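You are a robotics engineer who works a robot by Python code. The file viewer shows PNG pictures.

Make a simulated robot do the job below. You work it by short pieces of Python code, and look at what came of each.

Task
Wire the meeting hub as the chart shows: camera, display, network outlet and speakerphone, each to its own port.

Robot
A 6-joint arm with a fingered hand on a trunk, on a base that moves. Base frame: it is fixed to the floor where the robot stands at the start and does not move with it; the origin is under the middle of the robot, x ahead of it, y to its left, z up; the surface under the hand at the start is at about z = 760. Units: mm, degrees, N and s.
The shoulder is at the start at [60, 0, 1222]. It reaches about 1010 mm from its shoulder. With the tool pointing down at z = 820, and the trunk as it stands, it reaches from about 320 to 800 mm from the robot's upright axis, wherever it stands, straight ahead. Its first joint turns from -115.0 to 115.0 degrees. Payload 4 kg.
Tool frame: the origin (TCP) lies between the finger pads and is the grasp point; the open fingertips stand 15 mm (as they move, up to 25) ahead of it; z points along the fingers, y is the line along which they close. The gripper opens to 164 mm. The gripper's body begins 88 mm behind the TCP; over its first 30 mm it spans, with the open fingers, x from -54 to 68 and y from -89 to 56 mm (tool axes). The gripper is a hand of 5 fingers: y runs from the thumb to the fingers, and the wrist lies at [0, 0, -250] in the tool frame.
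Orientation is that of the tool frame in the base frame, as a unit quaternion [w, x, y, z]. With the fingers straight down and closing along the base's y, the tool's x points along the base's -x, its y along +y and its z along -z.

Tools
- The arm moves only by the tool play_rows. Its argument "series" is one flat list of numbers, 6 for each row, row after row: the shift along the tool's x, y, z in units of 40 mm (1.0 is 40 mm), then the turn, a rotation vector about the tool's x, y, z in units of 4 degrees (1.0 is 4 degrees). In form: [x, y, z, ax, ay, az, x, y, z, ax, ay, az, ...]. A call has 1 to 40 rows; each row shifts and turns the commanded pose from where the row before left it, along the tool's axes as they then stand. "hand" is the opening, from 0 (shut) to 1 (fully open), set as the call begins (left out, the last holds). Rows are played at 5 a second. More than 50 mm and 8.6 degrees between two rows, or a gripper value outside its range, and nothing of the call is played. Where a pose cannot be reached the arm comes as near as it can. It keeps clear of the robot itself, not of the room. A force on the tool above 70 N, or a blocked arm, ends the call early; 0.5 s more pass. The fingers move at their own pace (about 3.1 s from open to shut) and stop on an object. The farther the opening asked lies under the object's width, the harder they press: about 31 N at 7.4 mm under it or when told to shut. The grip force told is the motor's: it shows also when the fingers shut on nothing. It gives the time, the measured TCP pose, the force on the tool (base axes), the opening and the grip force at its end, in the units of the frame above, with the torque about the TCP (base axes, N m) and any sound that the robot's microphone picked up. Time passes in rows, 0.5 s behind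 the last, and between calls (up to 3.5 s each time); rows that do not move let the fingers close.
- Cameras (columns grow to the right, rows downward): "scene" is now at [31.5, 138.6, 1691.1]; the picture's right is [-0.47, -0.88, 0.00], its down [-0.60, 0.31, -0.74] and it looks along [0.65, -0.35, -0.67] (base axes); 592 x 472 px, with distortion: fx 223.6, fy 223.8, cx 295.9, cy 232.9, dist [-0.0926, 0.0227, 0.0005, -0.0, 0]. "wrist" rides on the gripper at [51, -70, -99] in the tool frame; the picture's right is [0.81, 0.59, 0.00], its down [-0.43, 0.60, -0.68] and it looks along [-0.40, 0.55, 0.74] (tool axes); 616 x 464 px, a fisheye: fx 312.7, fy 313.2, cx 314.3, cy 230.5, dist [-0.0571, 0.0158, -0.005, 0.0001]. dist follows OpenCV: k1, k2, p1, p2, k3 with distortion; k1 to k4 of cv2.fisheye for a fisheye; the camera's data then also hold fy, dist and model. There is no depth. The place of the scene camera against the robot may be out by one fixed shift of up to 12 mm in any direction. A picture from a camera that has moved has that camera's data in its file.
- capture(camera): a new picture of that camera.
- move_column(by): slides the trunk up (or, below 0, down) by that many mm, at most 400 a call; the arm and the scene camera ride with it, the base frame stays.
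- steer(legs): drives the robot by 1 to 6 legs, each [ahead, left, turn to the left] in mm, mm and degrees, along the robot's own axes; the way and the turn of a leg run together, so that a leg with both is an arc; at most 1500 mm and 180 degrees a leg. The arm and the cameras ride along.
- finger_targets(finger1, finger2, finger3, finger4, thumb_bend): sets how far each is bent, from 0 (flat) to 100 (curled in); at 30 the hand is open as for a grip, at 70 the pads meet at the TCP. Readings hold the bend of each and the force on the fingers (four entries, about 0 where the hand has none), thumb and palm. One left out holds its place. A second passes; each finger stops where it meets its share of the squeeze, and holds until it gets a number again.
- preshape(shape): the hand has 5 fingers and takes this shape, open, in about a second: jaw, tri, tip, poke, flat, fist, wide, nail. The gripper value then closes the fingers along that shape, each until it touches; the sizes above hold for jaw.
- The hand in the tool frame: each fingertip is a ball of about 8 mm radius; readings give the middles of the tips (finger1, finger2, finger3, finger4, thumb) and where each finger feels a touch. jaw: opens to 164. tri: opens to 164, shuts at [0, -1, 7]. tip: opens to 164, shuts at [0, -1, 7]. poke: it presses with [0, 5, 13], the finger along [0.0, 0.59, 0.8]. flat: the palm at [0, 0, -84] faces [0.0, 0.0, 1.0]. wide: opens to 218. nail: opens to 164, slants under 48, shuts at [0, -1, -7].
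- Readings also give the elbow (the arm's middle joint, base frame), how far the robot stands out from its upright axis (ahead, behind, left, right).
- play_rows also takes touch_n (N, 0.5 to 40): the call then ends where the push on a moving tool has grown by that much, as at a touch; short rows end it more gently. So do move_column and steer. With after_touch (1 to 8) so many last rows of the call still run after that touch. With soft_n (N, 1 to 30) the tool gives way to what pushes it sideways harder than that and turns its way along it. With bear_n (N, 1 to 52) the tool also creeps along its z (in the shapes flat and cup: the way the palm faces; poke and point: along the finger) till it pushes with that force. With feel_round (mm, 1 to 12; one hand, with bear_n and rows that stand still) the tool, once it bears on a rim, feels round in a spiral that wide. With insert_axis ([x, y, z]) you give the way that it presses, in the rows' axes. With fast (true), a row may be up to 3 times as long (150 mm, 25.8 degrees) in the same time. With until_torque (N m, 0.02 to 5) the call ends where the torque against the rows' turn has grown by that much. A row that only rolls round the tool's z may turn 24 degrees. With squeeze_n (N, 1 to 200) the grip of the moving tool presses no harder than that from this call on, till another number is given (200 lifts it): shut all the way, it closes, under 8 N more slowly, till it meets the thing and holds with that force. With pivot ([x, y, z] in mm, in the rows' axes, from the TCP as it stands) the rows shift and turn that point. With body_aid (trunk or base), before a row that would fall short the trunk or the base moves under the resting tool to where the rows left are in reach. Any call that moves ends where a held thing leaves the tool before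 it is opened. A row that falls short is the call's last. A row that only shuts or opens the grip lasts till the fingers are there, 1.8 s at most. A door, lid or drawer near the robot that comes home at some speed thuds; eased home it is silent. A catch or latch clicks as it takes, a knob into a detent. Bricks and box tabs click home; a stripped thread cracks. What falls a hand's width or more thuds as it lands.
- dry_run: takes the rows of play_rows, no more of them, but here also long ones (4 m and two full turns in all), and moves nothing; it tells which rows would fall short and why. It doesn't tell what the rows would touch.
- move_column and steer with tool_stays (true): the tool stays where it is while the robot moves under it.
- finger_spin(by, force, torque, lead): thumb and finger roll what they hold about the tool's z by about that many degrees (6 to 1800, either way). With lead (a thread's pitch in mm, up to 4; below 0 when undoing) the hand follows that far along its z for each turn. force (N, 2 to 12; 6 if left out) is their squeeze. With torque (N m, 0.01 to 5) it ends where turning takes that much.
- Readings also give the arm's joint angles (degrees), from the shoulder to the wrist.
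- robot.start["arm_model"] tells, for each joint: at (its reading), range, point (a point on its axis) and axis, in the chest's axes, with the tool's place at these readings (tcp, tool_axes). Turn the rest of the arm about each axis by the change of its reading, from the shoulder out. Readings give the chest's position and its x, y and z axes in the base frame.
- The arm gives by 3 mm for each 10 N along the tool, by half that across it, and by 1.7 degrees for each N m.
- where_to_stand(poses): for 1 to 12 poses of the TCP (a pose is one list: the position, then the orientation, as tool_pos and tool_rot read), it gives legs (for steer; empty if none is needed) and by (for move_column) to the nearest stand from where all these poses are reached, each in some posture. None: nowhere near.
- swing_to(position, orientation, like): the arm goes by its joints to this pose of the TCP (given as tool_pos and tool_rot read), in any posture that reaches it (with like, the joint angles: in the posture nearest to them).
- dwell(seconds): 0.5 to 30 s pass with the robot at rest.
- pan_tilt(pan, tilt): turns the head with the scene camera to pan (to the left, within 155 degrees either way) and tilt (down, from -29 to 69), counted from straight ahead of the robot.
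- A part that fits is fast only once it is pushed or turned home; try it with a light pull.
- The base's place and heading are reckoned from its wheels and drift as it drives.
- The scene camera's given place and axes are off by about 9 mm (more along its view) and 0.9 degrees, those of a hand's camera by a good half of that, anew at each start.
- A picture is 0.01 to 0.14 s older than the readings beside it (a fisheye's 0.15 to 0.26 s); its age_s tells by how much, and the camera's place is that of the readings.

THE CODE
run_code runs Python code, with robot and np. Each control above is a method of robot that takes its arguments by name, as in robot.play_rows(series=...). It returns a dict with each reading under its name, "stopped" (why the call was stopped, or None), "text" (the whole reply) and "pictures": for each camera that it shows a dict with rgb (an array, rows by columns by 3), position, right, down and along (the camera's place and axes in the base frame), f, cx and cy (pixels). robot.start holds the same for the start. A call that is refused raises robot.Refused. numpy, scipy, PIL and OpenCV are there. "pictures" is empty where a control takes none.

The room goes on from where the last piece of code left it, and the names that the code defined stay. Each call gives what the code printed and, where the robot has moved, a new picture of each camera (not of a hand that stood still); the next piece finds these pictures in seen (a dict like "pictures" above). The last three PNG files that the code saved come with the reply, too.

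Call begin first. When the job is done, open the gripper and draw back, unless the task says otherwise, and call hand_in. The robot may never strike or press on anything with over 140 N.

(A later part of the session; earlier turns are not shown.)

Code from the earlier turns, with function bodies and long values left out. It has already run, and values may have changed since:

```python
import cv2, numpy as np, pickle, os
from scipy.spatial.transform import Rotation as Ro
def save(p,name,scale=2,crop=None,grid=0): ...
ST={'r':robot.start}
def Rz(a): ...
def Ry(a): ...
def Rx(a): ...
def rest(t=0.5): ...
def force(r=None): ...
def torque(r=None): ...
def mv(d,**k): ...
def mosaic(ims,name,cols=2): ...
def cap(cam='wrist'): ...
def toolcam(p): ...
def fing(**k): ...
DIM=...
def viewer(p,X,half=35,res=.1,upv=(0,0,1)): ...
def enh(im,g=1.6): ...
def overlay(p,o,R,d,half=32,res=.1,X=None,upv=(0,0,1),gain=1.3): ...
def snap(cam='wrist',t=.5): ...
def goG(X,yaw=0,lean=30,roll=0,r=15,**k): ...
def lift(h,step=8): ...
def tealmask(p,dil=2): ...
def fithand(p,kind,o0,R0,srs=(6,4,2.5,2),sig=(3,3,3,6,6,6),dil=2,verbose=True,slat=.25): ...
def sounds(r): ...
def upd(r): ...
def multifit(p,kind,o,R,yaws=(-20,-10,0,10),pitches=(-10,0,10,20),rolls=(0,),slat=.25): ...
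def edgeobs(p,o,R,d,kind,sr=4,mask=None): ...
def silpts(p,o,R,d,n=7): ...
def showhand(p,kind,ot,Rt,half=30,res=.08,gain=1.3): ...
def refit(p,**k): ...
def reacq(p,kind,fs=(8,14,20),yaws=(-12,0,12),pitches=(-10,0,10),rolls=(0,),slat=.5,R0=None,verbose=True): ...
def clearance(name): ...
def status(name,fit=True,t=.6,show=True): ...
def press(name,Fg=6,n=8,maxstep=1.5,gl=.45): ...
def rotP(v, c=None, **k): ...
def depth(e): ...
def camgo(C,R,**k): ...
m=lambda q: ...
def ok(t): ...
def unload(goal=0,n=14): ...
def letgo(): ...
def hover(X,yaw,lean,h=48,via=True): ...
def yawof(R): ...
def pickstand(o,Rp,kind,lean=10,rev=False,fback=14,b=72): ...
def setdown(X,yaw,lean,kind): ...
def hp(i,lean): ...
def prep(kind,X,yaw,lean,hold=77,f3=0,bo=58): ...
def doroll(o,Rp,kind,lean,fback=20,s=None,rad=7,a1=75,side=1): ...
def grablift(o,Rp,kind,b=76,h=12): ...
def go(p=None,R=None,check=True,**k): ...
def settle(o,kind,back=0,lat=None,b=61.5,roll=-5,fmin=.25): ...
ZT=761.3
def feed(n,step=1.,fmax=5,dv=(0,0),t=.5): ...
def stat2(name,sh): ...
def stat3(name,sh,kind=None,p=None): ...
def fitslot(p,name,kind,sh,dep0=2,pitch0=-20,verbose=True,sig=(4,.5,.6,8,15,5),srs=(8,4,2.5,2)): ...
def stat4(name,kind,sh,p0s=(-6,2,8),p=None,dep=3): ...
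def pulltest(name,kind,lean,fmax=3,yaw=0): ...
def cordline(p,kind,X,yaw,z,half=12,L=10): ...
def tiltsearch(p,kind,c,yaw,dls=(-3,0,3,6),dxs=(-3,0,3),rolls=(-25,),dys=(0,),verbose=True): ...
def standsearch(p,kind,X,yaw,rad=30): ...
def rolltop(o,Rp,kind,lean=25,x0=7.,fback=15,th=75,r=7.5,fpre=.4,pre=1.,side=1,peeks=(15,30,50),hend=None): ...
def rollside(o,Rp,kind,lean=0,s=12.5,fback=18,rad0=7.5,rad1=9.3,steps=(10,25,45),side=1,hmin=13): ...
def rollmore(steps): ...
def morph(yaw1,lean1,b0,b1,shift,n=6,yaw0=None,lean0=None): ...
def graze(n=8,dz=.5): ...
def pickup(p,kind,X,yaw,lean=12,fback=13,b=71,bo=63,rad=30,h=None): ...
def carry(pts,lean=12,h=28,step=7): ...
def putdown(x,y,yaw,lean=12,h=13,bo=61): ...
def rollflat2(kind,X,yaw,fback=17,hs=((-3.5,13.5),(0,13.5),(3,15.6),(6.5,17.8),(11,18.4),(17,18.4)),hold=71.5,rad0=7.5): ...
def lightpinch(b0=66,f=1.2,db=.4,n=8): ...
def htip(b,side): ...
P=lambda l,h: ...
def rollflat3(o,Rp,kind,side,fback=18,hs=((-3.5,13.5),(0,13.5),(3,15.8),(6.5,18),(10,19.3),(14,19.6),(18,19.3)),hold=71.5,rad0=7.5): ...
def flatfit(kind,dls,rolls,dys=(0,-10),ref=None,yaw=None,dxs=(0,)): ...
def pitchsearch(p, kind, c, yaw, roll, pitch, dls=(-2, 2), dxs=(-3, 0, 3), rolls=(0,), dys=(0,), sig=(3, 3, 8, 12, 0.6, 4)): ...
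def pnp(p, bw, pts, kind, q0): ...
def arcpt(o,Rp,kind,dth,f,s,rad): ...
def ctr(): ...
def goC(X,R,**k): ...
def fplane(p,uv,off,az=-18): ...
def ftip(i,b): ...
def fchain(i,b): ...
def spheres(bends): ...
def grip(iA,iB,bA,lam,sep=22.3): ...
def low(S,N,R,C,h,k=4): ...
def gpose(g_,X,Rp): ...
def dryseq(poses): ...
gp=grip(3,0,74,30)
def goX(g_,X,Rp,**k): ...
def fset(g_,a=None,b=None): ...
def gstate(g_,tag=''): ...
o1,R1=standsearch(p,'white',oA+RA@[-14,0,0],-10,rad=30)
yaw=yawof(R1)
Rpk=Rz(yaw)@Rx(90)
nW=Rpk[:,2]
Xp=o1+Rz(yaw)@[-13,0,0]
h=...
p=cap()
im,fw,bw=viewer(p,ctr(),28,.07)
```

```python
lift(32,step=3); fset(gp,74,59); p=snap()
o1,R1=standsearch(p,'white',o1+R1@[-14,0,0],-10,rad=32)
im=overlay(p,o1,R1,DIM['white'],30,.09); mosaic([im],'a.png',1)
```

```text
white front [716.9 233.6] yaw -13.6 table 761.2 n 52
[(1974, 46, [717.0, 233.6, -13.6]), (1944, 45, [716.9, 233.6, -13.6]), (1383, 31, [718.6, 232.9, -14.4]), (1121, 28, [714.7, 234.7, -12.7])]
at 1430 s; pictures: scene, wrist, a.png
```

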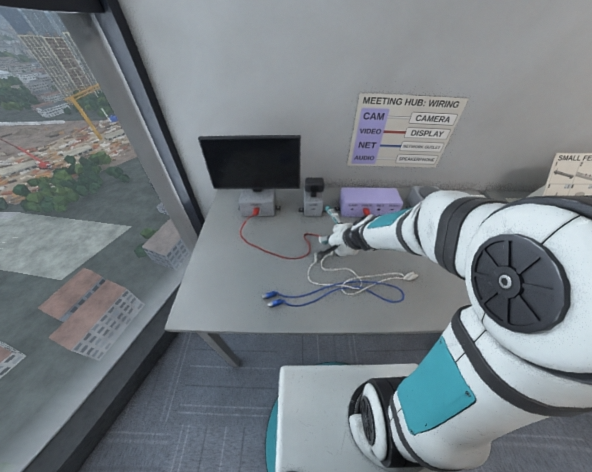

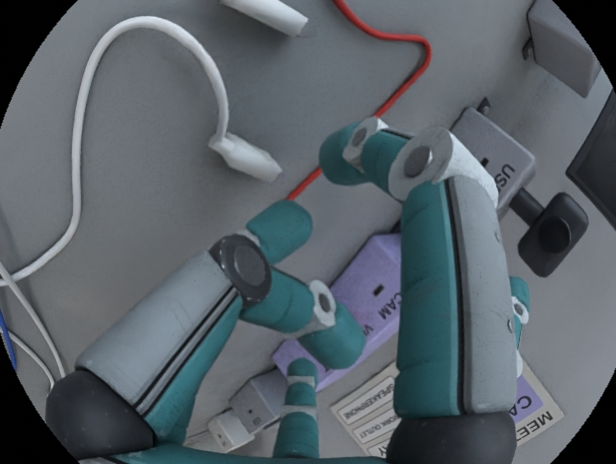

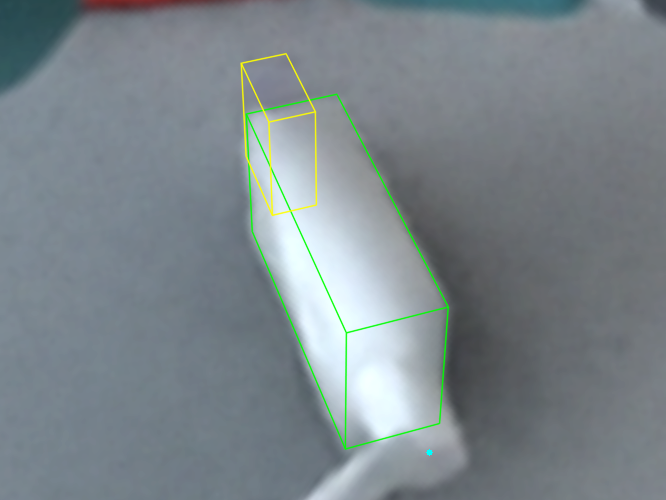

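```python
def apick(g_,o,Rp,side,f=13,h=7.3,fN=4,b0=None,db=.5,off=.8):
    yaw=yawof(Rp); Rpk=Rz(yaw)@Rx(90*side); nW=Rpk[:,2]; X=o+Rz(yaw)@[-f,0,0]; X[2]=ZT
    fset(g_,g_['bA'],g_['bB']-4.5)
    goX(g_,X+nW*3.7+[0,0,30],Rpk,step=8,astep=4); goX(g_,X+nW*3.7+[0,0,14],Rpk,step=3); rest(.5); gstate(g_,'above')
    goX(g_,X+nW*3.7+[0,0,h],Rpk,step=1.5); rest(.5); gstate(g_,'down')
    goX(g_,X+nW*off+[0,0,h],Rpk,step=1.2); rest(.5); gstate(g_,'side')
    b=g_['bB']-1.5 if b0 is None else b0
    for i in range(8):
        fset(g_,None,b); r=rest(.5); gstate(g_,round(b,1))
        if r['finger forces'][g_['iA']]>fN or r['finger forces'][g_['iB']]>fN+2.5: break
        b+=db
    g_['b']=b; g_['Rpk']=Rpk; g_['X']=X
apick(gp,o1,R1,1)
mv([0,0,8],step=1.5,show=False); rest(.6); gstate(gp,'lifted')
p=cap(); im,fw,bw=viewer(p,ctr(),28,.07); mosaic([enh(im,1.2)],'a.png',1)
```

```text
above A [-1.1  0.4  1.7] B [29.  -9.3  7.5] sep 32.2 n [-0.94  0.3  -0.18] ff [0.0, 0.0, 0.0, 0.0, 0.0] h [14.2 15.2] F [ 0.3  0.1 -0.1] touch None None
down A [-0.2  0.   1.1] B [28.  -9.6  6. ] sep 30.2 n [-0.93  0.32 -0.16] ff [0.1, 0.1, 0.0, 0.5, 0.0] h [6.9 8. ] F [-0.3  0.2  0.4] touch [-3.9, -7.0, 7.4] None
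side A [0.6 0.1 1.1] B [29.3 -9.7  7.2] sep 30.9 n [-0.93  0.32 -0.2 ] ff [0.0, 0.0, 0.0, 0.1, 0.1] h [9.2 9.4] F [-0.   0.2 -0.3] touch None None
62.6 A [ 0.  -0.6  1.7] B [23.4 -3.8  8.6] sep 24.6 n [-0.95  0.13 -0.28] ff [1.6, 0.1, 0.0, 0.1, 0.0] h [6.4 7.4] F [-0.9 -0.1  3.2] touch None [19.8, -6.5, 15.8]
63.1 A [-1.6 -1.1  0.7] B [ 23.5 -13.1   5.2] sep 28.2 n [-0.89  0.43 -0.16] ff [5.0, 0.1, 0.1, 0.0, 0.1] h [7.9 7.4] F [ 0.8 -0.4  3.5] touch None [20.7, -17.8, 14.2]
63.6 A [-1.3  0.6  1. ] B [21.  -3.2  6.8] sep 23.4 n [-0.95  0.16 -0.25] ff [1.5, 0.1, 0.0, 1.2, 0.1] h [ 8.9 10.2] F [0. 1. 5.] touch [4.9, -0.9, 3.4] [15.3, -3.2, 7.3]
64.1 A [ 1.7 -6.4 -0.1] B [23.9 -9.8  5.7] sep 23.2 n [-0.96  0.15 -0.25] ff [5.3, 0.0, 0.1, 0.9, 0.0] h [7.5 8.9] F [ 1.1 -1.3  4.6] touch [4.0, -9.9, 3.0] [20.9, -14.0, 14.9]
64.6 A [-2.6  2.6  1.7] B [18.9 -3.1  8.3] sep 23.2 n [-0.93  0.25 -0.28] ff [5.1, 0.1, 0.0, 2.1, 0.1] h [9.  8.5] F [-0.8  1.6  5.8] touch [4.3, 0.4, 5.1] [15.4, -4.3, 12.1]
65.1 A [ 1.8 -4.9  0.2] B [21.2 -6.3  6.1] sep 20.3 n [-0.95  0.07 -0.29] ff [6.6, 0.0, 0.1, 3.6, 0.0] h [8.7 9.9] F [-0.  -1.2  5.6] touch [6.7, -7.1, 3.9] [18.3, -8.6, 11.0]
lifted A [-2.1 -8.3  2.9] B [24.  -4.   5.6] sep 26.6 n [-0.98 -0.16 -0.1 ] ff [0.2, 0.0, 0.0, 0.2, 0.0] h [ 8.7 17.5] F [-0.1  0.5  0. ] touch None None
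at 1451 s; pictures: scene, wrist, a.png
```

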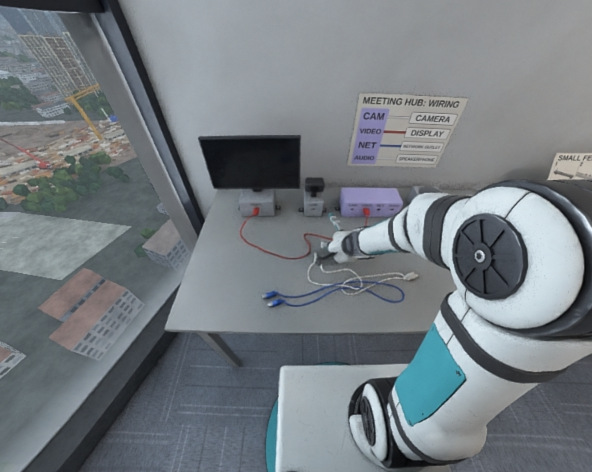

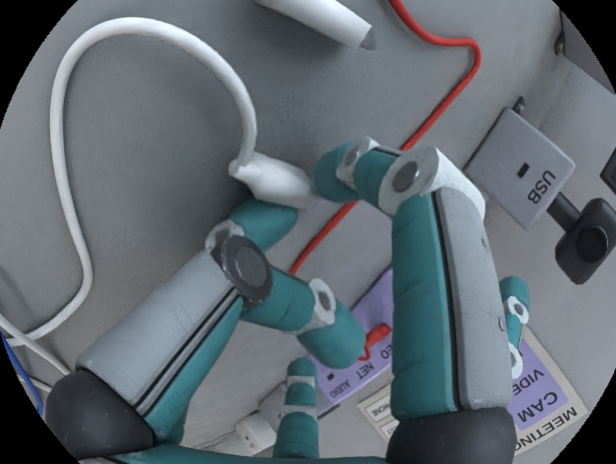

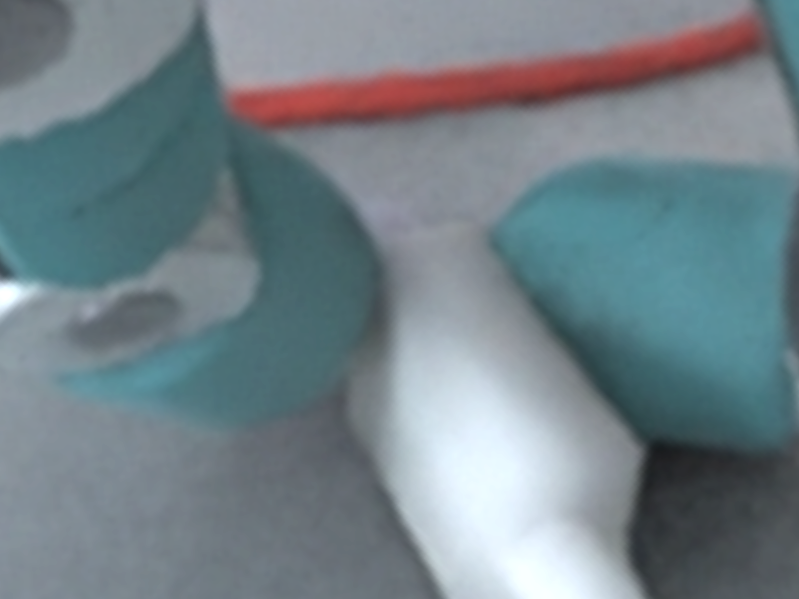

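```python
for i in range(8):
    rest(.5); gstate(gp,i)
print(ST['r']['text'])
```

```text
0 A [ 3.4  0.3 -0.8] B [17.5 -5.3  5.7] sep 16.5 n [-0.85  0.34 -0.39] ff [0.0, 0.0, 0.0, 14.7, 0.0] h [21.4 18.4] F [ 4.  -2.   9.8] touch [-1.7, -4.8, 2.8] None
1 A [ 3.4  0.3 -0.8] B [17.5 -5.3  5.7] sep 16.5 n [-0.85  0.34 -0.39] ff [0.0, 0.0, 0.1, 13.9, 0.0] h [21.5 18.5] F [ 4.3 -2.1 11. ] touch [-2.7, -4.6, 3.1] None
2 A [ 2.2  1.2 -1. ] B [17.5 -5.3  5.7] sep 17.9 n [-0.85  0.36 -0.37] ff [0.0, 0.1, 0.0, 12.2, 0.1] h [22.8 19.6] F [ 3.  -0.6 10.3] touch [-3.7, -4.1, 3.4] None
3 A [ 2.2  1.2 -1. ] B [17.5 -5.3  5.7] sep 17.9 n [-0.85  0.36 -0.37] ff [0.1, 0.0, 0.0, 12.7, 0.0] h [22.8 19.6] F [ 3.4  0.2 10.5] touch [-3.5, -4.3, 3.0] None
4 A [ 2.2  1.2 -1. ] B [17.5 -5.3  5.7] sep 17.9 n [-0.85  0.36 -0.37] ff [0.0, 0.0, 0.1, 13.6, 0.1] h [22.9 19.8] F [ 4.1 -0.1 10.8] touch [-3.1, -5.1, 2.9] None
5 A [ 2.2  1.2 -1. ] B [17.5 -5.3  5.7] sep 17.9 n [-0.85  0.36 -0.37] ff [0.1, 0.1, 0.0, 13.6, 0.1] h [22.9 19.8] F [ 4.2 -0.5 11.1] touch [-3.1, -5.9, 3.2] None
6 A [ 2.1  0.3 -2.4] B [17.5 -5.3  5.7] sep 18.3 n [-0.84  0.31 -0.44] ff [0.0, 0.0, 0.0, 13.6, 0.1] h [23.6 19.8] F [ 3.9 -0.8 10.5] touch [-4.1, -5.3, 2.7] None
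7 A [ 2.1  0.3 -2.4] B [17.5 -5.3  5.7] sep 18.3 n [-0.84  0.31 -0.44] ff [0.0, 0.1, 0.0, 13.7, 0.0] h [23.6 19.8] F [ 3.5 -0.6 11. ] touch [-3.9, -4.7, 2.8] None
time_s: 1456.2
tool_pos: [736.3, 65.3, 782.1]
tool_rot: [0.143, 0.855, 0.417, 0.273]
ft_force: [3.8, -1.8, 9.8]
mean force: [3.25, -1.31, 10.95]
wrist_torque: [-0.03, 0.03, -0.01]
grip_width: 45.3
gripper_force: 6.9
shape: fingers
bend: [65.0, 0.0, 1.0, 76.0, 100.0]
finger forces: [0.0, 0.1, 0.0, 13.7, 0.0, 0.0]
fingertips: [[17.5, -5.3, 5.7], [68.5, 94.6, -10.7], [-69.2, 95.6, -11.1], [2.1, 0.3, -2.4], [0.5, 28.6, -40.2]]
touch: [-, -, -, [-3.9, -4.7, 2.8], -]
joint angles: [-1.5, 6.1, 0.0, 137.9, 85.2, 5.8, -57.0]
elbow: [326.3, 121.6, 1287.2]
trunk travel left (down, up): [-470.0, 520.0]
robot x, y, heading: [191.3, 157.0, -13.0]
stands out: [648.0, 336.0, 311.0, 308.0]
chest position: [192.8, 152.3, 941.2]
chest axes: [[0.9741, -0.2261, -0.0005], [0.2261, 0.9741, -0.0008], [0.0007, 0.0007, 1.0]]
head pan, tilt: [-0.1, 48.0]
at 1456 s; pictures: scene, wrist
```

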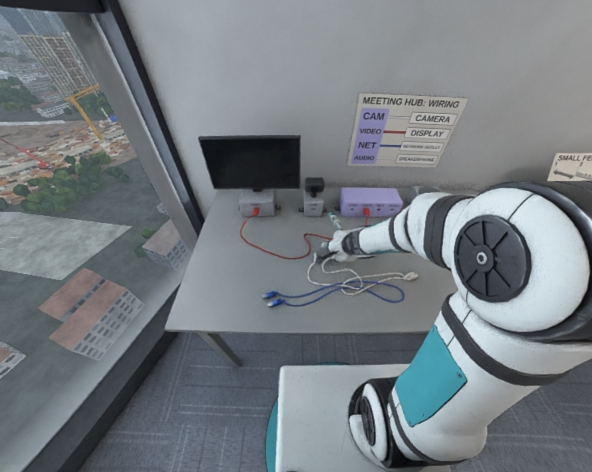

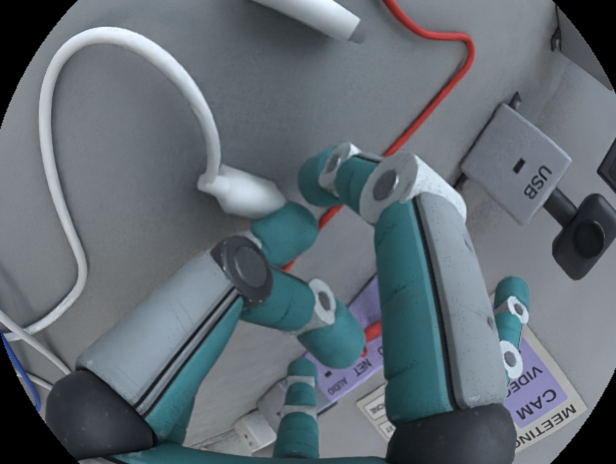

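```python
lift(35,step=3); fset(gp,74,59); p=snap()
o1,R1=standsearch(p,'white',o1+R1@[-14,0,0],-10,rad=34)
im=overlay(p,o1,R1,DIM['white'],30,.09)
g5=grip(3,0,75,30); fset(g5,75,63)
lift(60)
X=np.array([815,142,ZT+85]); goX(g5,[760,170,ZT+110],Rx(45),step=10,astep=4); goX(g5,X,np.eye(3),step=10,astep=4); rest(.5); print(ST['r']['joint angles'],force())
r=goX(g5,[815,142,ZT+36],np.eye(3),step=2,touch_n=1.5); print(r['stopped']); rest(.5); gstate(g5); print('centre h',ctr()[2]-ZT,torque())
ps=cap('scene'); p=cap(); save(ps,'c.png',4,crop=(250,170,450,320)); mosaic([im],'a.png',1); save(p,'b.png',2)
```

```text
white front [696.5 228.2] yaw -15.1 table 761.5 n 54
[(2226, 53, [696.5, 228.2, -15.1]), (1459, 35, [697.3, 227.7, -15.8]), (1011, 35, [692.5, 229.5, -14.7]), (691, 30, [701.3, 226.9, -15.4])]
[-17.9, 29.5, 0.0, 112.1, -91.2, 65.6, 67.6] [ 0.18 -0.14  0.15]
t 1473.4 pos [813.5 142.6 825.5] dcmd [0. 0. 0.] [0. 0. 0.] F [-0.6 -0.2 -0.4] w 47.6 J [-18  33   0 112 -93  66  72] STOP: stopped in row 18: the force on the tool changed by as much as was asked; the commanded pose now lies on the row's line, as far along as the tool got []
stopped in row 18: the force on the tool changed by as much as was asked; the commanded pose now lies on the row's line, as far along as the tool got
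 A [ 1.3 -0.2 -0.1] B [20.9 -7.6  5.7] sep 21.7 n [-0.9   0.34 -0.27] ff [0.0, 0.0, 0.0, 0.0, 0.0] h [63.  41.3] F [ 0.1 -0.1  0.4] touch None None
centre h 52.152257853010724 [ 0.04  0.01 -0.01]
at 1474 s; pictures: scene, wrist, c.png, a.png, b.png
```

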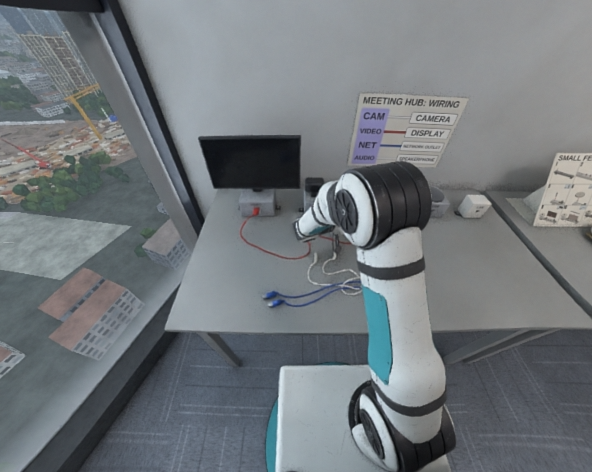

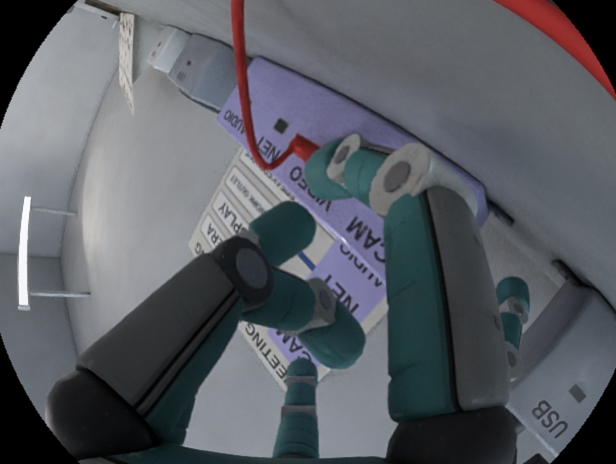

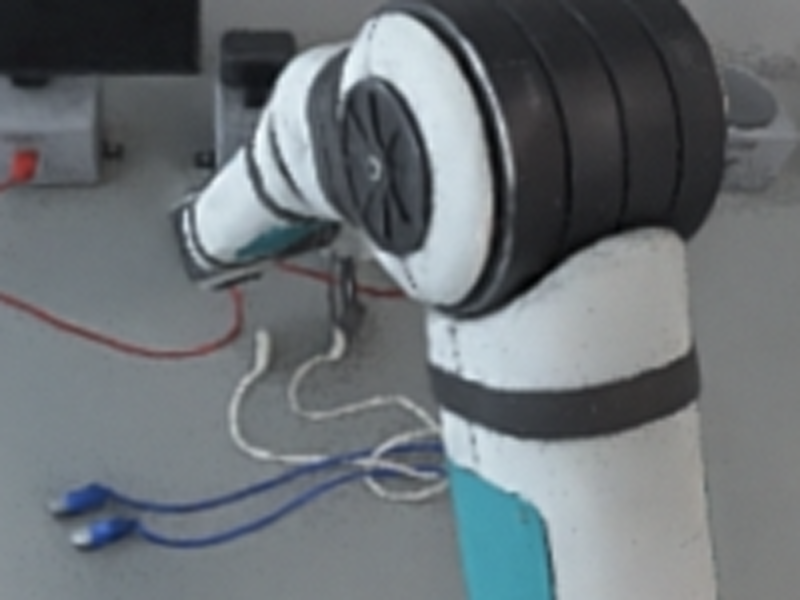

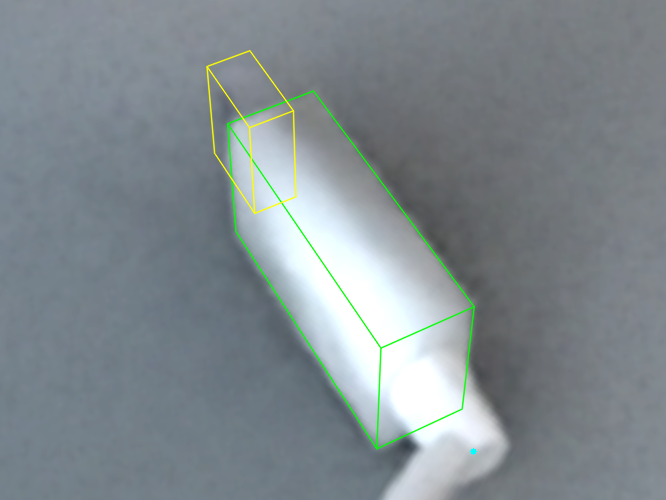

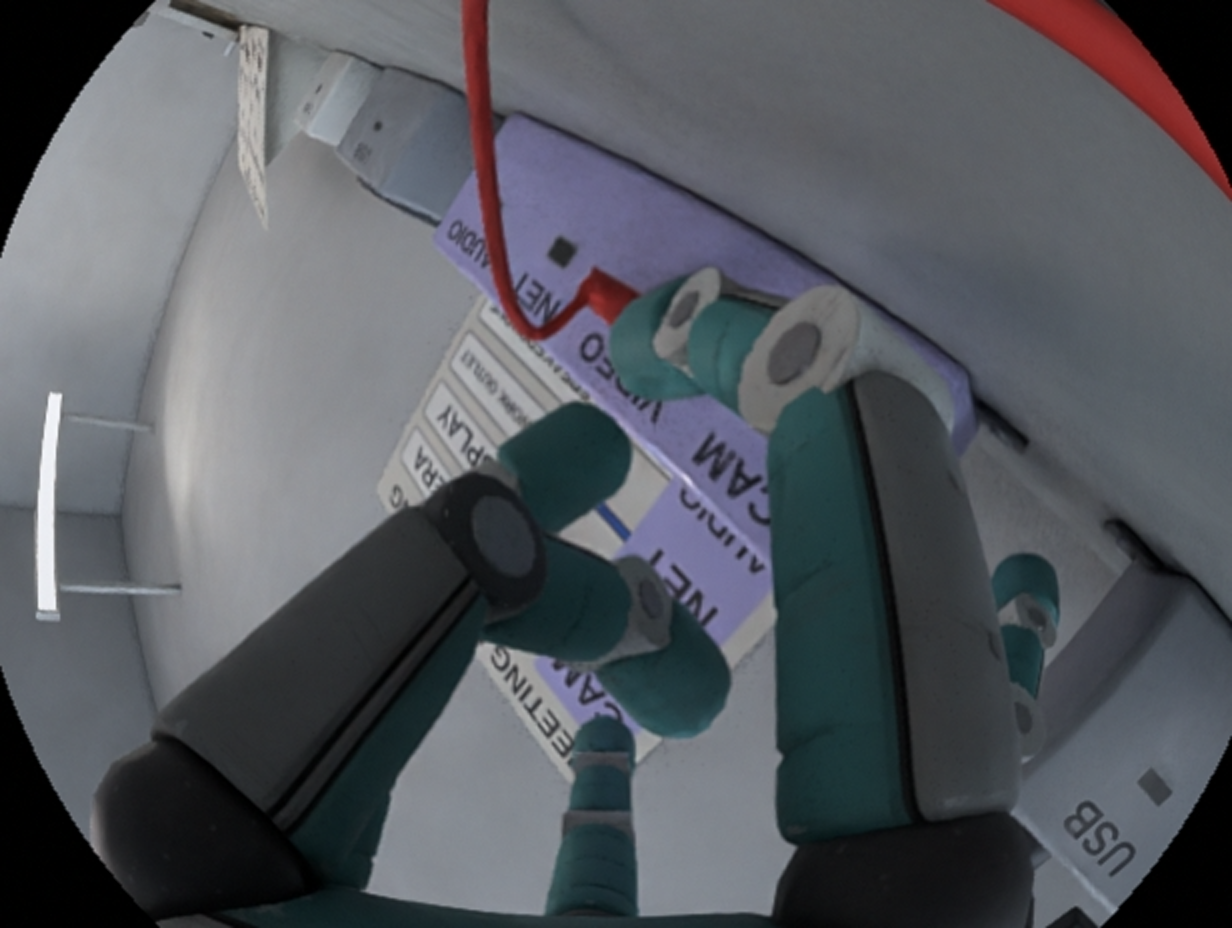

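```python
goX(g5,[815,142,ZT+90],np.eye(3),step=8); goX(g5,[750,190,ZT+110],Rx(45),step=10,astep=4)
fset(gp,74,59.5)
goX(gp,o1+[-13,0,70],Rz(-15)@Rx(90),step=10,astep=4); goX(gp,o1+[-13,0,38],Rz(-15)@Rx(90),step=10,astep=4); p=snap()
o1,R1=standsearch(p,'white',o1+R1@[-14,0,0],-15,rad=30)
im0=overlay(p,o1,R1,DIM['white'],28,.09)
apick(gp,o1,R1,1,h=9.6,fN=3.5)
p=cap(); im,fw,bw=viewer(p,ctr(),28,.09); mosaic([im0,enh(im,1.2)],'a.png',2)
```

```text
white front [697.4 228.2] yaw -14.7 table 761.5 n 49
[(1845, 44, [697.4, 228.2, -14.7]), (1843, 44, [697.5, 228.1, -14.7]), (1285, 31, [701.1, 226.3, -17.2]), (1084, 33, [692.3, 229.5, -15.2])]
above A [-0.8 -0.9  1.2] B [29.4 -9.1  7.6] sep 31.9 n [-0.95  0.26 -0.2 ] ff [0.0, 0.0, 0.0, 0.1, 0.1] h [15.2 16.4] F [-0.2 -0.5 -0.3] touch None None
down A [-0.8 -0.9  1.2] B [29.4 -9.1  7.6] sep 31.9 n [-0.95  0.26 -0.2 ] ff [0.0, 0.0, 0.0, 0.0, 0.0] h [ 9.3 10.5] F [-0.3  0.2 -0.1] touch None None
side A [-0.8 -0.9  1.2] B [29.4 -9.1  7.6] sep 31.9 n [-0.95  0.26 -0.2 ] ff [0.0, 0.1, 0.0, 0.0, 0.1] h [11.3 12.5] F [ 0.3 -0.3  0.1] touch None None
62.6 A [-0.8 -0.9  1.2] B [22.9 -8.   7.6] sep 25.6 n [-0.93  0.28 -0.25] ff [0.1, 0.0, 0.0, 0.0, 0.1] h [11.3 10.8] F [-0.2 -0.3  0.1] touch None None
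63.1 A [-0.8 -0.9  1.2] B [21.8 -7.   6.3] sep 24.0 n [-0.94  0.25 -0.21] ff [0.3, 0.0, 0.0, 0.2, 0.0] h [11.3 11.9] F [-0.2 -0.   0.3] touch None None
63.6 A [-0.8 -0.9  1.2] B [21.8 -7.   6.3] sep 24.0 n [-0.94  0.25 -0.21] ff [0.2, 0.1, 0.1, 0.1, 0.0] h [11.3 11.9] F [-0.1  0.3 -0.3] touch None None
64.1 A [-2.  -0.7  1.2] B [18.3 -7.3  4.8] sep 21.6 n [-0.94  0.3  -0.17] ff [2.3, 0.0, 0.0, 2.4, 0.0] h [11.1 11.9] F [-0.1 -0.1  0.2] touch [4.5, -2.6, 3.0] [12.5, -5.6, 4.5]
64.6 A [-0.4  6.4  1.3] B [21.3  3.4  8. ] sep 22.9 n [-0.95  0.13 -0.29] ff [2.5, 0.0, 0.0, 2.4, 0.1] h [14.7 15.2] F [-0.1 -0.   0.2] touch [5.5, 5.5, 4.6] [15.8, 3.7, 6.0]
65.1 A [-2.9 -5.8  2.6] B [ 21.8 -12.    6.4] sep 25.7 n [-0.96  0.24 -0.15] ff [2.2, 0.0, 0.1, 1.3, 0.0] h [7.4 9.8] F [-0.1 -0.2  0.5] touch [-6.0, -12.4, 6.8] [20.7, -16.4, 16.3]
65.6 A [ 0.2 -3.2  1.8] B [18.6 -6.9  8.2] sep 19.8 n [-0.93  0.19 -0.32] ff [9.0, 0.1, 0.0, 6.3, 0.0] h [9.1 8.4] F [0.7 0.4 0.6] touch [4.0, -6.3, 6.1] [13.9, -9.0, 9.7]
at 1502 s; pictures: scene, wrist, a.png
```

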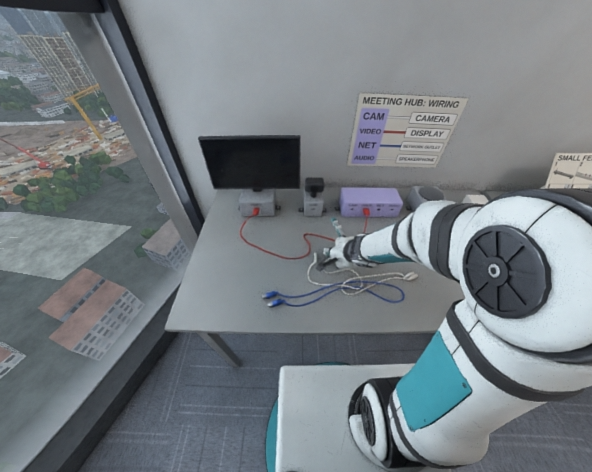

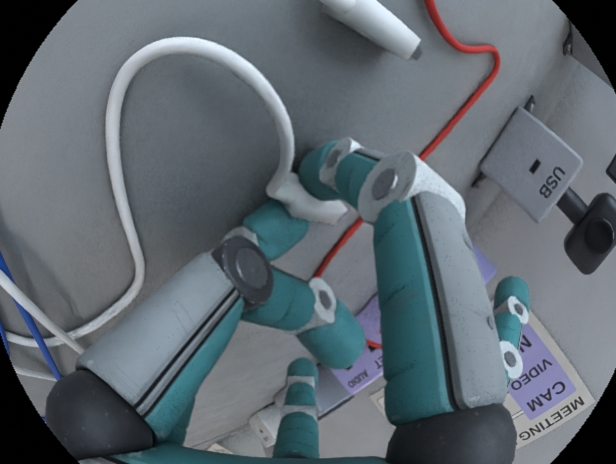

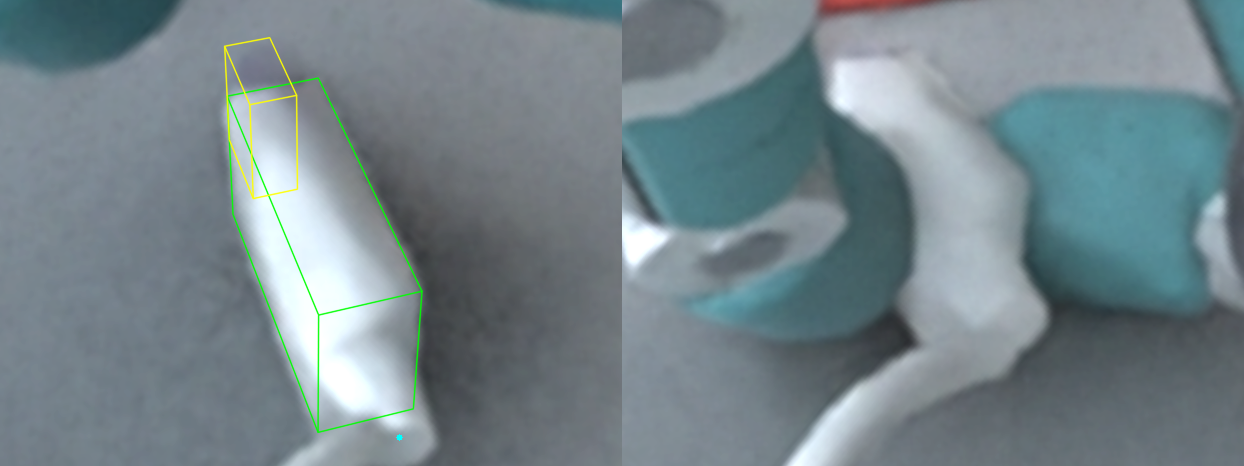

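```python
for i in range(8):
    rest(.5); gstate(gp,i)
p=cap(); im,fw,bw=viewer(p,ctr(),28,.09); mosaic([enh(im,1.2)],'a.png',1)
```

```text
0 A [-3.4  4.6  1.5] B [17.3 -1.8  5.9] sep 22.1 n [-0.94  0.29 -0.2 ] ff [3.6, 0.0, 0.1, 3.5, 0.0] h [11.6 12. ] F [-0.2  0.1 -0. ] touch [2.5, 2.9, 3.3] [10.8, -0.3, 4.9]
1 A [-3.4  4.6  1.5] B [17.3 -1.8  5.9] sep 22.1 n [-0.94  0.29 -0.2 ] ff [3.7, 0.0, 0.0, 3.6, 0.1] h [11.6 12. ] F [ 0.   0.3 -0.2] touch [3.1, 3.4, 3.2] [10.6, 0.1, 5.7]
2 A [-3.4  4.6  1.5] B [17.3 -1.8  5.9] sep 22.1 n [-0.94  0.29 -0.2 ] ff [3.5, 0.0, 0.0, 3.6, 0.1] h [11.6 12. ] F [ 0.1 -0.3 -0.4] touch [3.3, 2.7, 2.1] [10.9, -0.2, 5.1]
3 A [-3.4  4.6  1.5] B [17.3 -1.8  5.9] sep 22.1 n [-0.94  0.29 -0.2 ] ff [3.6, 0.0, 0.0, 3.6, 0.0] h [11.6 12. ] F [0.  0.2 0. ] touch [2.7, 2.7, 3.0] [11.4, -0.3, 5.4]
4 A [-3.4  4.6  1.5] B [17.3 -1.8  5.9] sep 22.1 n [-0.94  0.29 -0.2 ] ff [3.6, 0.0, 0.0, 3.6, 0.0] h [11.6 12. ] F [-0.5 -0.1 -0.1] touch [3.7, 2.1, 2.0] [11.4, -1.1, 5.6]
5 A [-3.4  4.6  1.5] B [17.3 -1.8  5.9] sep 22.1 n [-0.94  0.29 -0.2 ] ff [3.6, 0.0, 0.0, 3.6, 0.0] h [11.6 12. ] F [ 0.1  0.2 -0.1] touch [2.9, 2.5, 3.5] [11.0, 0.8, 5.1]
6 A [-3.4  4.6  1.5] B [17.3 -1.8  5.9] sep 22.1 n [-0.94  0.29 -0.2 ] ff [3.5, 0.1, 0.0, 3.6, 0.1] h [11.6 12. ] F [ 0.2 -0.2 -0.3] touch [2.8, 2.1, 2.9] [11.3, -0.2, 5.6]
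7 A [-3.4  4.6  1.5] B [17.3 -1.8  5.9] sep 22.1 n [-0.94  0.29 -0.2 ] ff [3.6, 0.0, 0.0, 3.6, 0.0] h [11.6 12. ] F [-0.  -0.2 -0.7] touch [3.7, 2.8, 2.8] [10.9, -0.3, 5.0]
at 1506 s; pictures: scene, wrist, a.png
```

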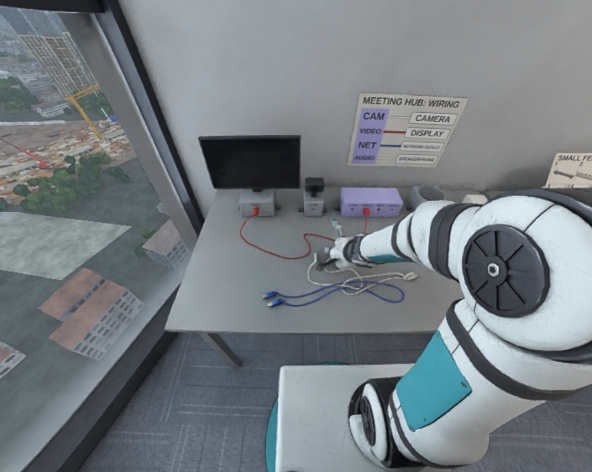

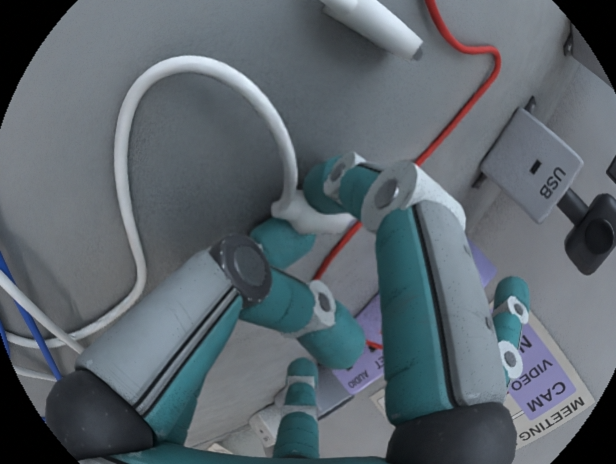

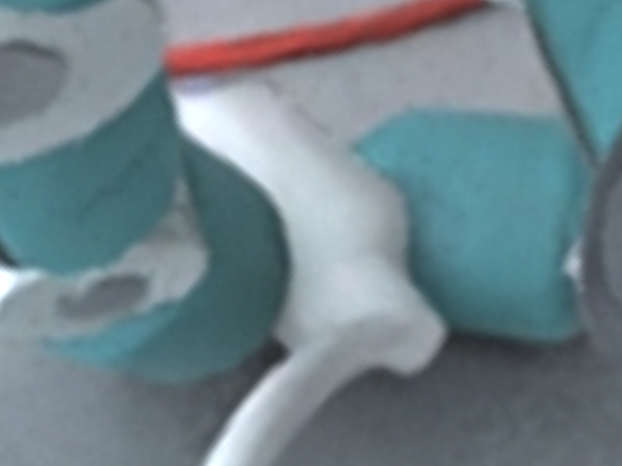

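```python
mv([0,0,10],step=1.2,show=False); 
for i in range(3): rest(.5); gstate(gp,i)
def handfit(p,g_,kind,fs=(12,17,22),yaws=(-15,0,15),pitches=(-10,0,10),rolls=(0,),R0=None,ls=(0,),top=3):
    t=np.array(p['read']['fingertips']); mid=(t[g_['iA']]+t[g_['iB']])/2; tc=toolcam(p); tm=tealmask(p,2); d=DIM[kind]; out=[]
    if R0 is None: R0=g_['M']
    for f in fs:
      for l in ls:
        for y in yaws:
            for pt in pitches:
                for ro in rolls:
                    R1=R0@Rz(y)@Ry(pt)@Rx(ro); o1=mid+R1@[f,l,0]
                    o2,R2=fithand(p,kind,o1,R1,verbose=False,sig=(5,3,3,10,10,10),slat=50,srs=(7,4,2))
                    ob=edgeobs(tc,o2,R2,d,kind,1.0,tm); out.append((sum(min(w[5],30) for w in ob),len(ob),o2,R2))
    out.sort(key=lambda a:-a[0])
    for sc,n,o2,R2 in out[:top]: print(round(sc),n,'ypr',Ro.from_matrix(g_['M'].T@R2).as_euler('ZYX',degrees=True).round(1),'A',((t[g_['iA']]-o2)@R2).round(1),'B',((t[g_['iB']]-o2)@R2).round(1))
    return out
p=cap(); out=handfit(p,gp,'white')
mosaic([showhand(p,'white',o[2],o[3],26,.08) for o in (out[0],out[4])],'a.png',2)
```

```text
0 A [-3.4  4.6  1.5] B [17.3 -1.8  5.9] sep 22.1 n [-0.94  0.29 -0.2 ] ff [3.6, 0.0, 0.1, 3.6, 0.1] h [20.7 21.1] F [-0.  -0.1  0. ] touch [2.7, 2.0, 2.9] [10.7, 0.1, 5.2]
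1 A [-3.4  4.6  1.5] B [17.3 -1.8  5.9] sep 22.1 n [-0.94  0.29 -0.2 ] ff [3.7, 0.0, 0.0, 3.6, 0.0] h [20.7 21.1] F [-0.   0.1 -0.1] touch [3.5, 2.1, 2.7] [11.1, -0.1, 5.2]
2 A [-3.4  4.6  1.5] B [17.3 -1.8  5.9] sep 22.1 n [-0.94  0.29 -0.2 ] ff [3.6, 0.1, 0.0, 3.6, 0.0] h [20.7 21.1] F [ 0.1  0.2 -0.3] touch [2.8, 2.5, 3.5] [11.2, -1.0, 5.5]
481 25 ypr [ -7.2   2.  -10.7] A [-26.7   0.2   9. ] B [-27.    4.7 -12.7]
479 21 ypr [-2.1  3.7 -6.5] A [-12.8  -4.   13.3] B [-12.4  -1.   -8.6]
475 23 ypr [-2.1  8.7 -7.7] A [-26.    2.2   7.6] B [-23.7   5.7 -14.1]
at 1510 s; pictures: scene, wrist, a.png
```

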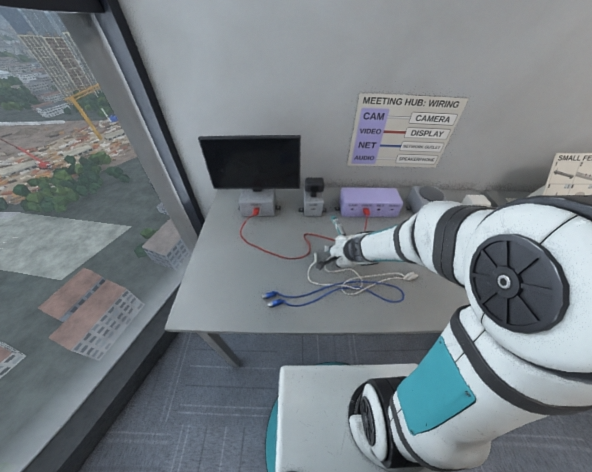

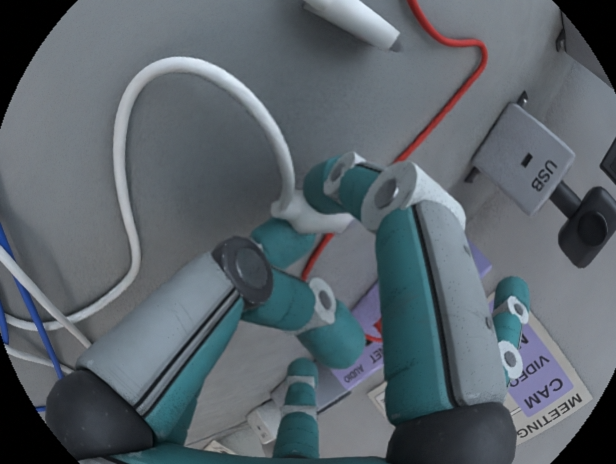

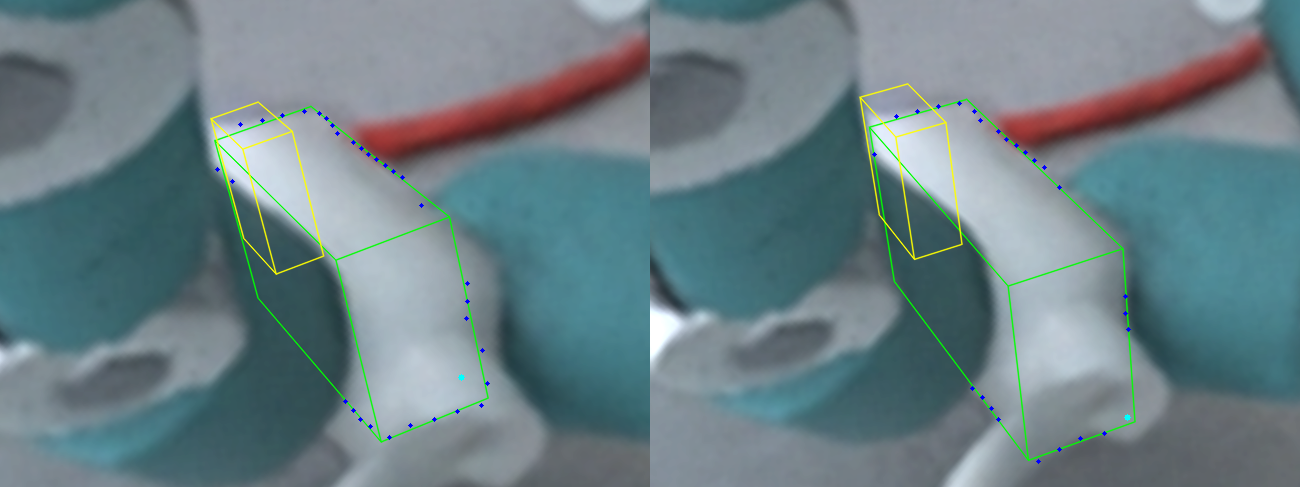

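```python
ims=[]
for a in (74.5,75,75.5):
    fset(gp,a,None); gstate(gp,a)
    for i in range(2): rest(.6); gstate(gp,'  ')
    if min(ST['r']['finger forces'][0],ST['r']['finger forces'][3])<1: break
    p=cap(); im,fw,bw=viewer(p,ctr(),24,.09); ims.append(enh(im,1.2))
mosaic(ims,'a.png',3)
```

```text
74.5 A [-0.9 -5.   1.4] B [ 18.5 -10.6   7.4] sep 21.1 n [-0.92  0.27 -0.28] ff [3.2, 0.1, 0.0, 3.3, 0.0] h [17.1 16.2] F [ 0.1  0.2 -0.6] touch [5.3, -7.6, 5.9] [13.9, -8.6, 6.4]
   A [-1.5 -3.9  0.9] B [18.7 -8.3  7.1] sep 21.6 n [-0.94  0.2  -0.29] ff [3.3, 0.0, 0.0, 3.3, 0.0] h [17.8 17.5] F [-0.1 -0.3 -0.6] touch [4.5, -5.5, 3.6] [12.5, -8.1, 6.9]
   A [-1.5 -3.9  0.9] B [18.7 -8.3  7.1] sep 21.6 n [-0.94  0.2  -0.29] ff [3.2, 0.0, 0.1, 3.3, 0.0] h [17.8 17.5] F [ 0.3 -0.1 -0.4] touch [5.4, -6.5, 4.1] [12.7, -7.4, 6.1]
75 A [ 1.7  5.1 -1.5] B [18.2 -8.   8.9] sep 23.5 n [-0.7   0.56 -0.44] ff [5.6, 0.0, 0.0, 5.5, 0.0] h [25.1 16.1] F [ 0.2  0.  -0. ] touch [6.8, 1.6, 5.4] [13.4, -4.4, 7.4]
   A [ 2.9  3.8 -2.4] B [ 17.7 -10.4   8.2] sep 23.1 n [-0.64  0.62 -0.46] ff [5.4, 0.1, 0.1, 5.3, 0.0] h [25.6 15.3] F [ 0.2 -0.   0.5] touch [6.7, 0.2, 4.8] [13.3, -4.8, 6.0]
   A [ 2.9  3.8 -2.4] B [ 17.7 -10.4   8.2] sep 23.1 n [-0.64  0.62 -0.46] ff [5.4, 0.0, 0.0, 5.3, 0.1] h [25.6 15.3] F [ 0.4 -0.1  0.1] touch [7.3, -0.3, 4.4] [14.3, -5.0, 5.6]
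75.5 A [ 4.3  4.8 -2.5] B [ 18.1 -11.2   7.6] sep 23.4 n [-0.59  0.68 -0.43] ff [0.0, 0.1, 0.0, 0.0, 0.1] h [26.7 15.6] F [ 0.1 -0.  -0.1] touch None None
   A [ 1.9  1.5 -1.5] B [17.1 -6.6  7.4] sep 19.4 n [-0.78  0.42 -0.46] ff [0.0, 0.0, 0.0, 0.1, 0.1] h [23.5 17.6] F [-0.2 -0.1  0.3] touch None None
   A [ 1.8  0.1 -1.2] B [17.1 -6.6  7.4] sep 18.8 n [-0.81  0.36 -0.46] ff [0.2, 0.0, 0.1, 1.1, 0.1] h [22.7 17.8] F [0.2 0.2 0.6] touch [0.2, -5.0, 6.6] None
at 1517 s; pictures: scene, wrist, a.png
```

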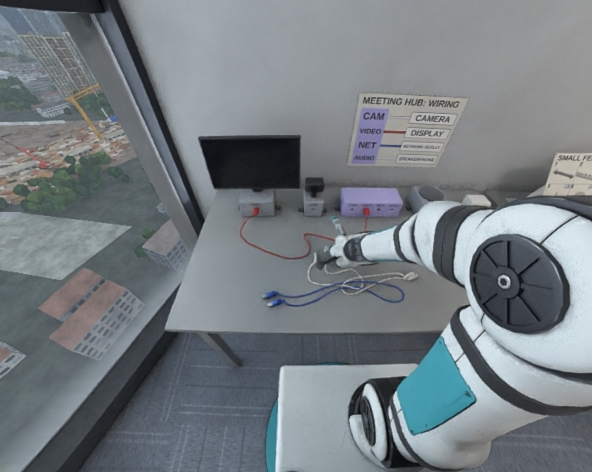

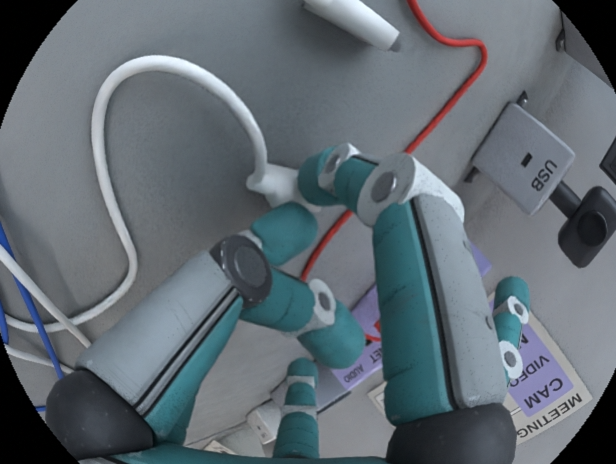

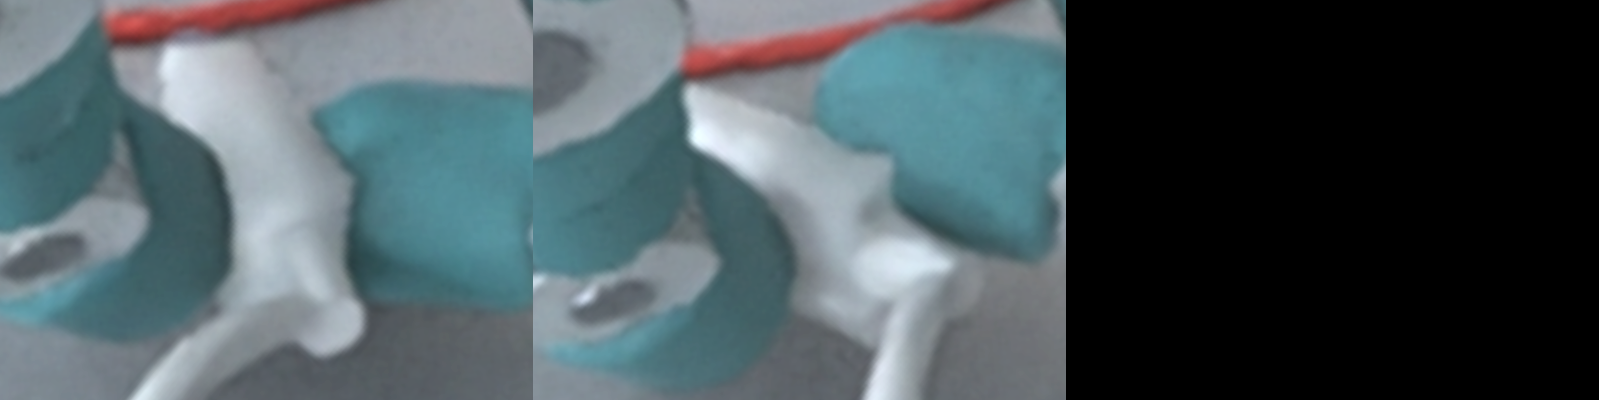

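```python
lift(35,step=4); fset(gp,74,55); p=snap()
o1,R1=standsearch(p,'white',o1+R1@[-14,0,0],-15,rad=34)
goG([720,200,ZT+150],-15,10,step=12,astep=4,show=False)
for sh in ('tip','nail','tri'):
    r=upd(robot.preshape(shape=sh)); r=rest(1.5); print(sh,r['fingertips'],r['bend'])
    r=upd(robot.play_rows(series=[0]*6*12,hand=.08)); print('  shut',r['fingertips'],r['bend'],r['grip_width'])
    if sh=='tip':
        r=fing(thumb_bend=73); r=rest(.5); print('  targ',r['fingertips'],r['bend'])
r=upd(robot.preshape(shape='jaw')); rest(1)
```

```text
white front [699.1 227.4] yaw -9.1 table 761.6 n 54
[(1984, 51, [699.1, 227.4, -9.1]), (1955, 50, [699.3, 227.3, -9.1]), (868, 30, [696.0, 228.1, -8.1]), (717, 30, [703.9, 226.6, -8.9])]
tip [[113.3, -36.1, -11.6], [52.9, 73.3, 6.8], [-53.5, 72.9, 6.6], [-113.2, -35.7, -11.2], [0.4, -90.0, 7.3]] [0.0, 30.0, 30.0, 0.0, 30.0]
  shut [[112.8, -37.7, -10.4], [8.1, 11.2, 5.6], [-8.5, 11.7, 6.2], [-113.2, -35.7, -11.2], [0.2, -15.2, 7.3]] [0.0, 67.0, 67.0, 0.0, 67.0] 13.5
  targ [[112.8, -37.7, -10.4], [8.1, 11.2, 5.6], [-8.5, 11.7, 6.2], [-113.2, -35.7, -11.2], [0.6, -2.8, 2.5]] [0.0, 67.0, 67.0, 0.0, 73.0]
nail [[112.8, -37.7, -10.4], [52.4, 73.0, 6.0], [-52.8, 72.0, 6.3], [-113.2, -35.7, -11.2], [-0.3, -89.9, 6.9]] [0.0, 30.0, 30.0, 0.0, 30.0]
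  shut [[111.6, -36.7, -9.0], [8.9, 12.7, -6.7], [-9.0, 11.8, -6.9], [-113.3, -37.4, -10.9], [0.0, -14.8, -8.6]] [0.0, 72.0, 72.0, 0.0, 61.0] 13.1
tri [[112.2, -35.6, -9.7], [53.1, 72.0, 6.3], [-52.7, 72.2, 7.2], [-113.3, -37.4, -10.9], [0.0, -89.7, 6.8]] [0.0, 30.0, 30.0, 0.0, 31.0]
  shut [[111.6, -35.8, -10.2], [7.5, 10.7, 6.4], [-7.6, 12.1, 5.6], [-108.7, -34.9, -7.4], [-0.2, -15.0, 6.7]] [0.0, 67.0, 67.0, 8.0, 67.0] 12.9
at 1551 s; pictures: scene, wrist
```

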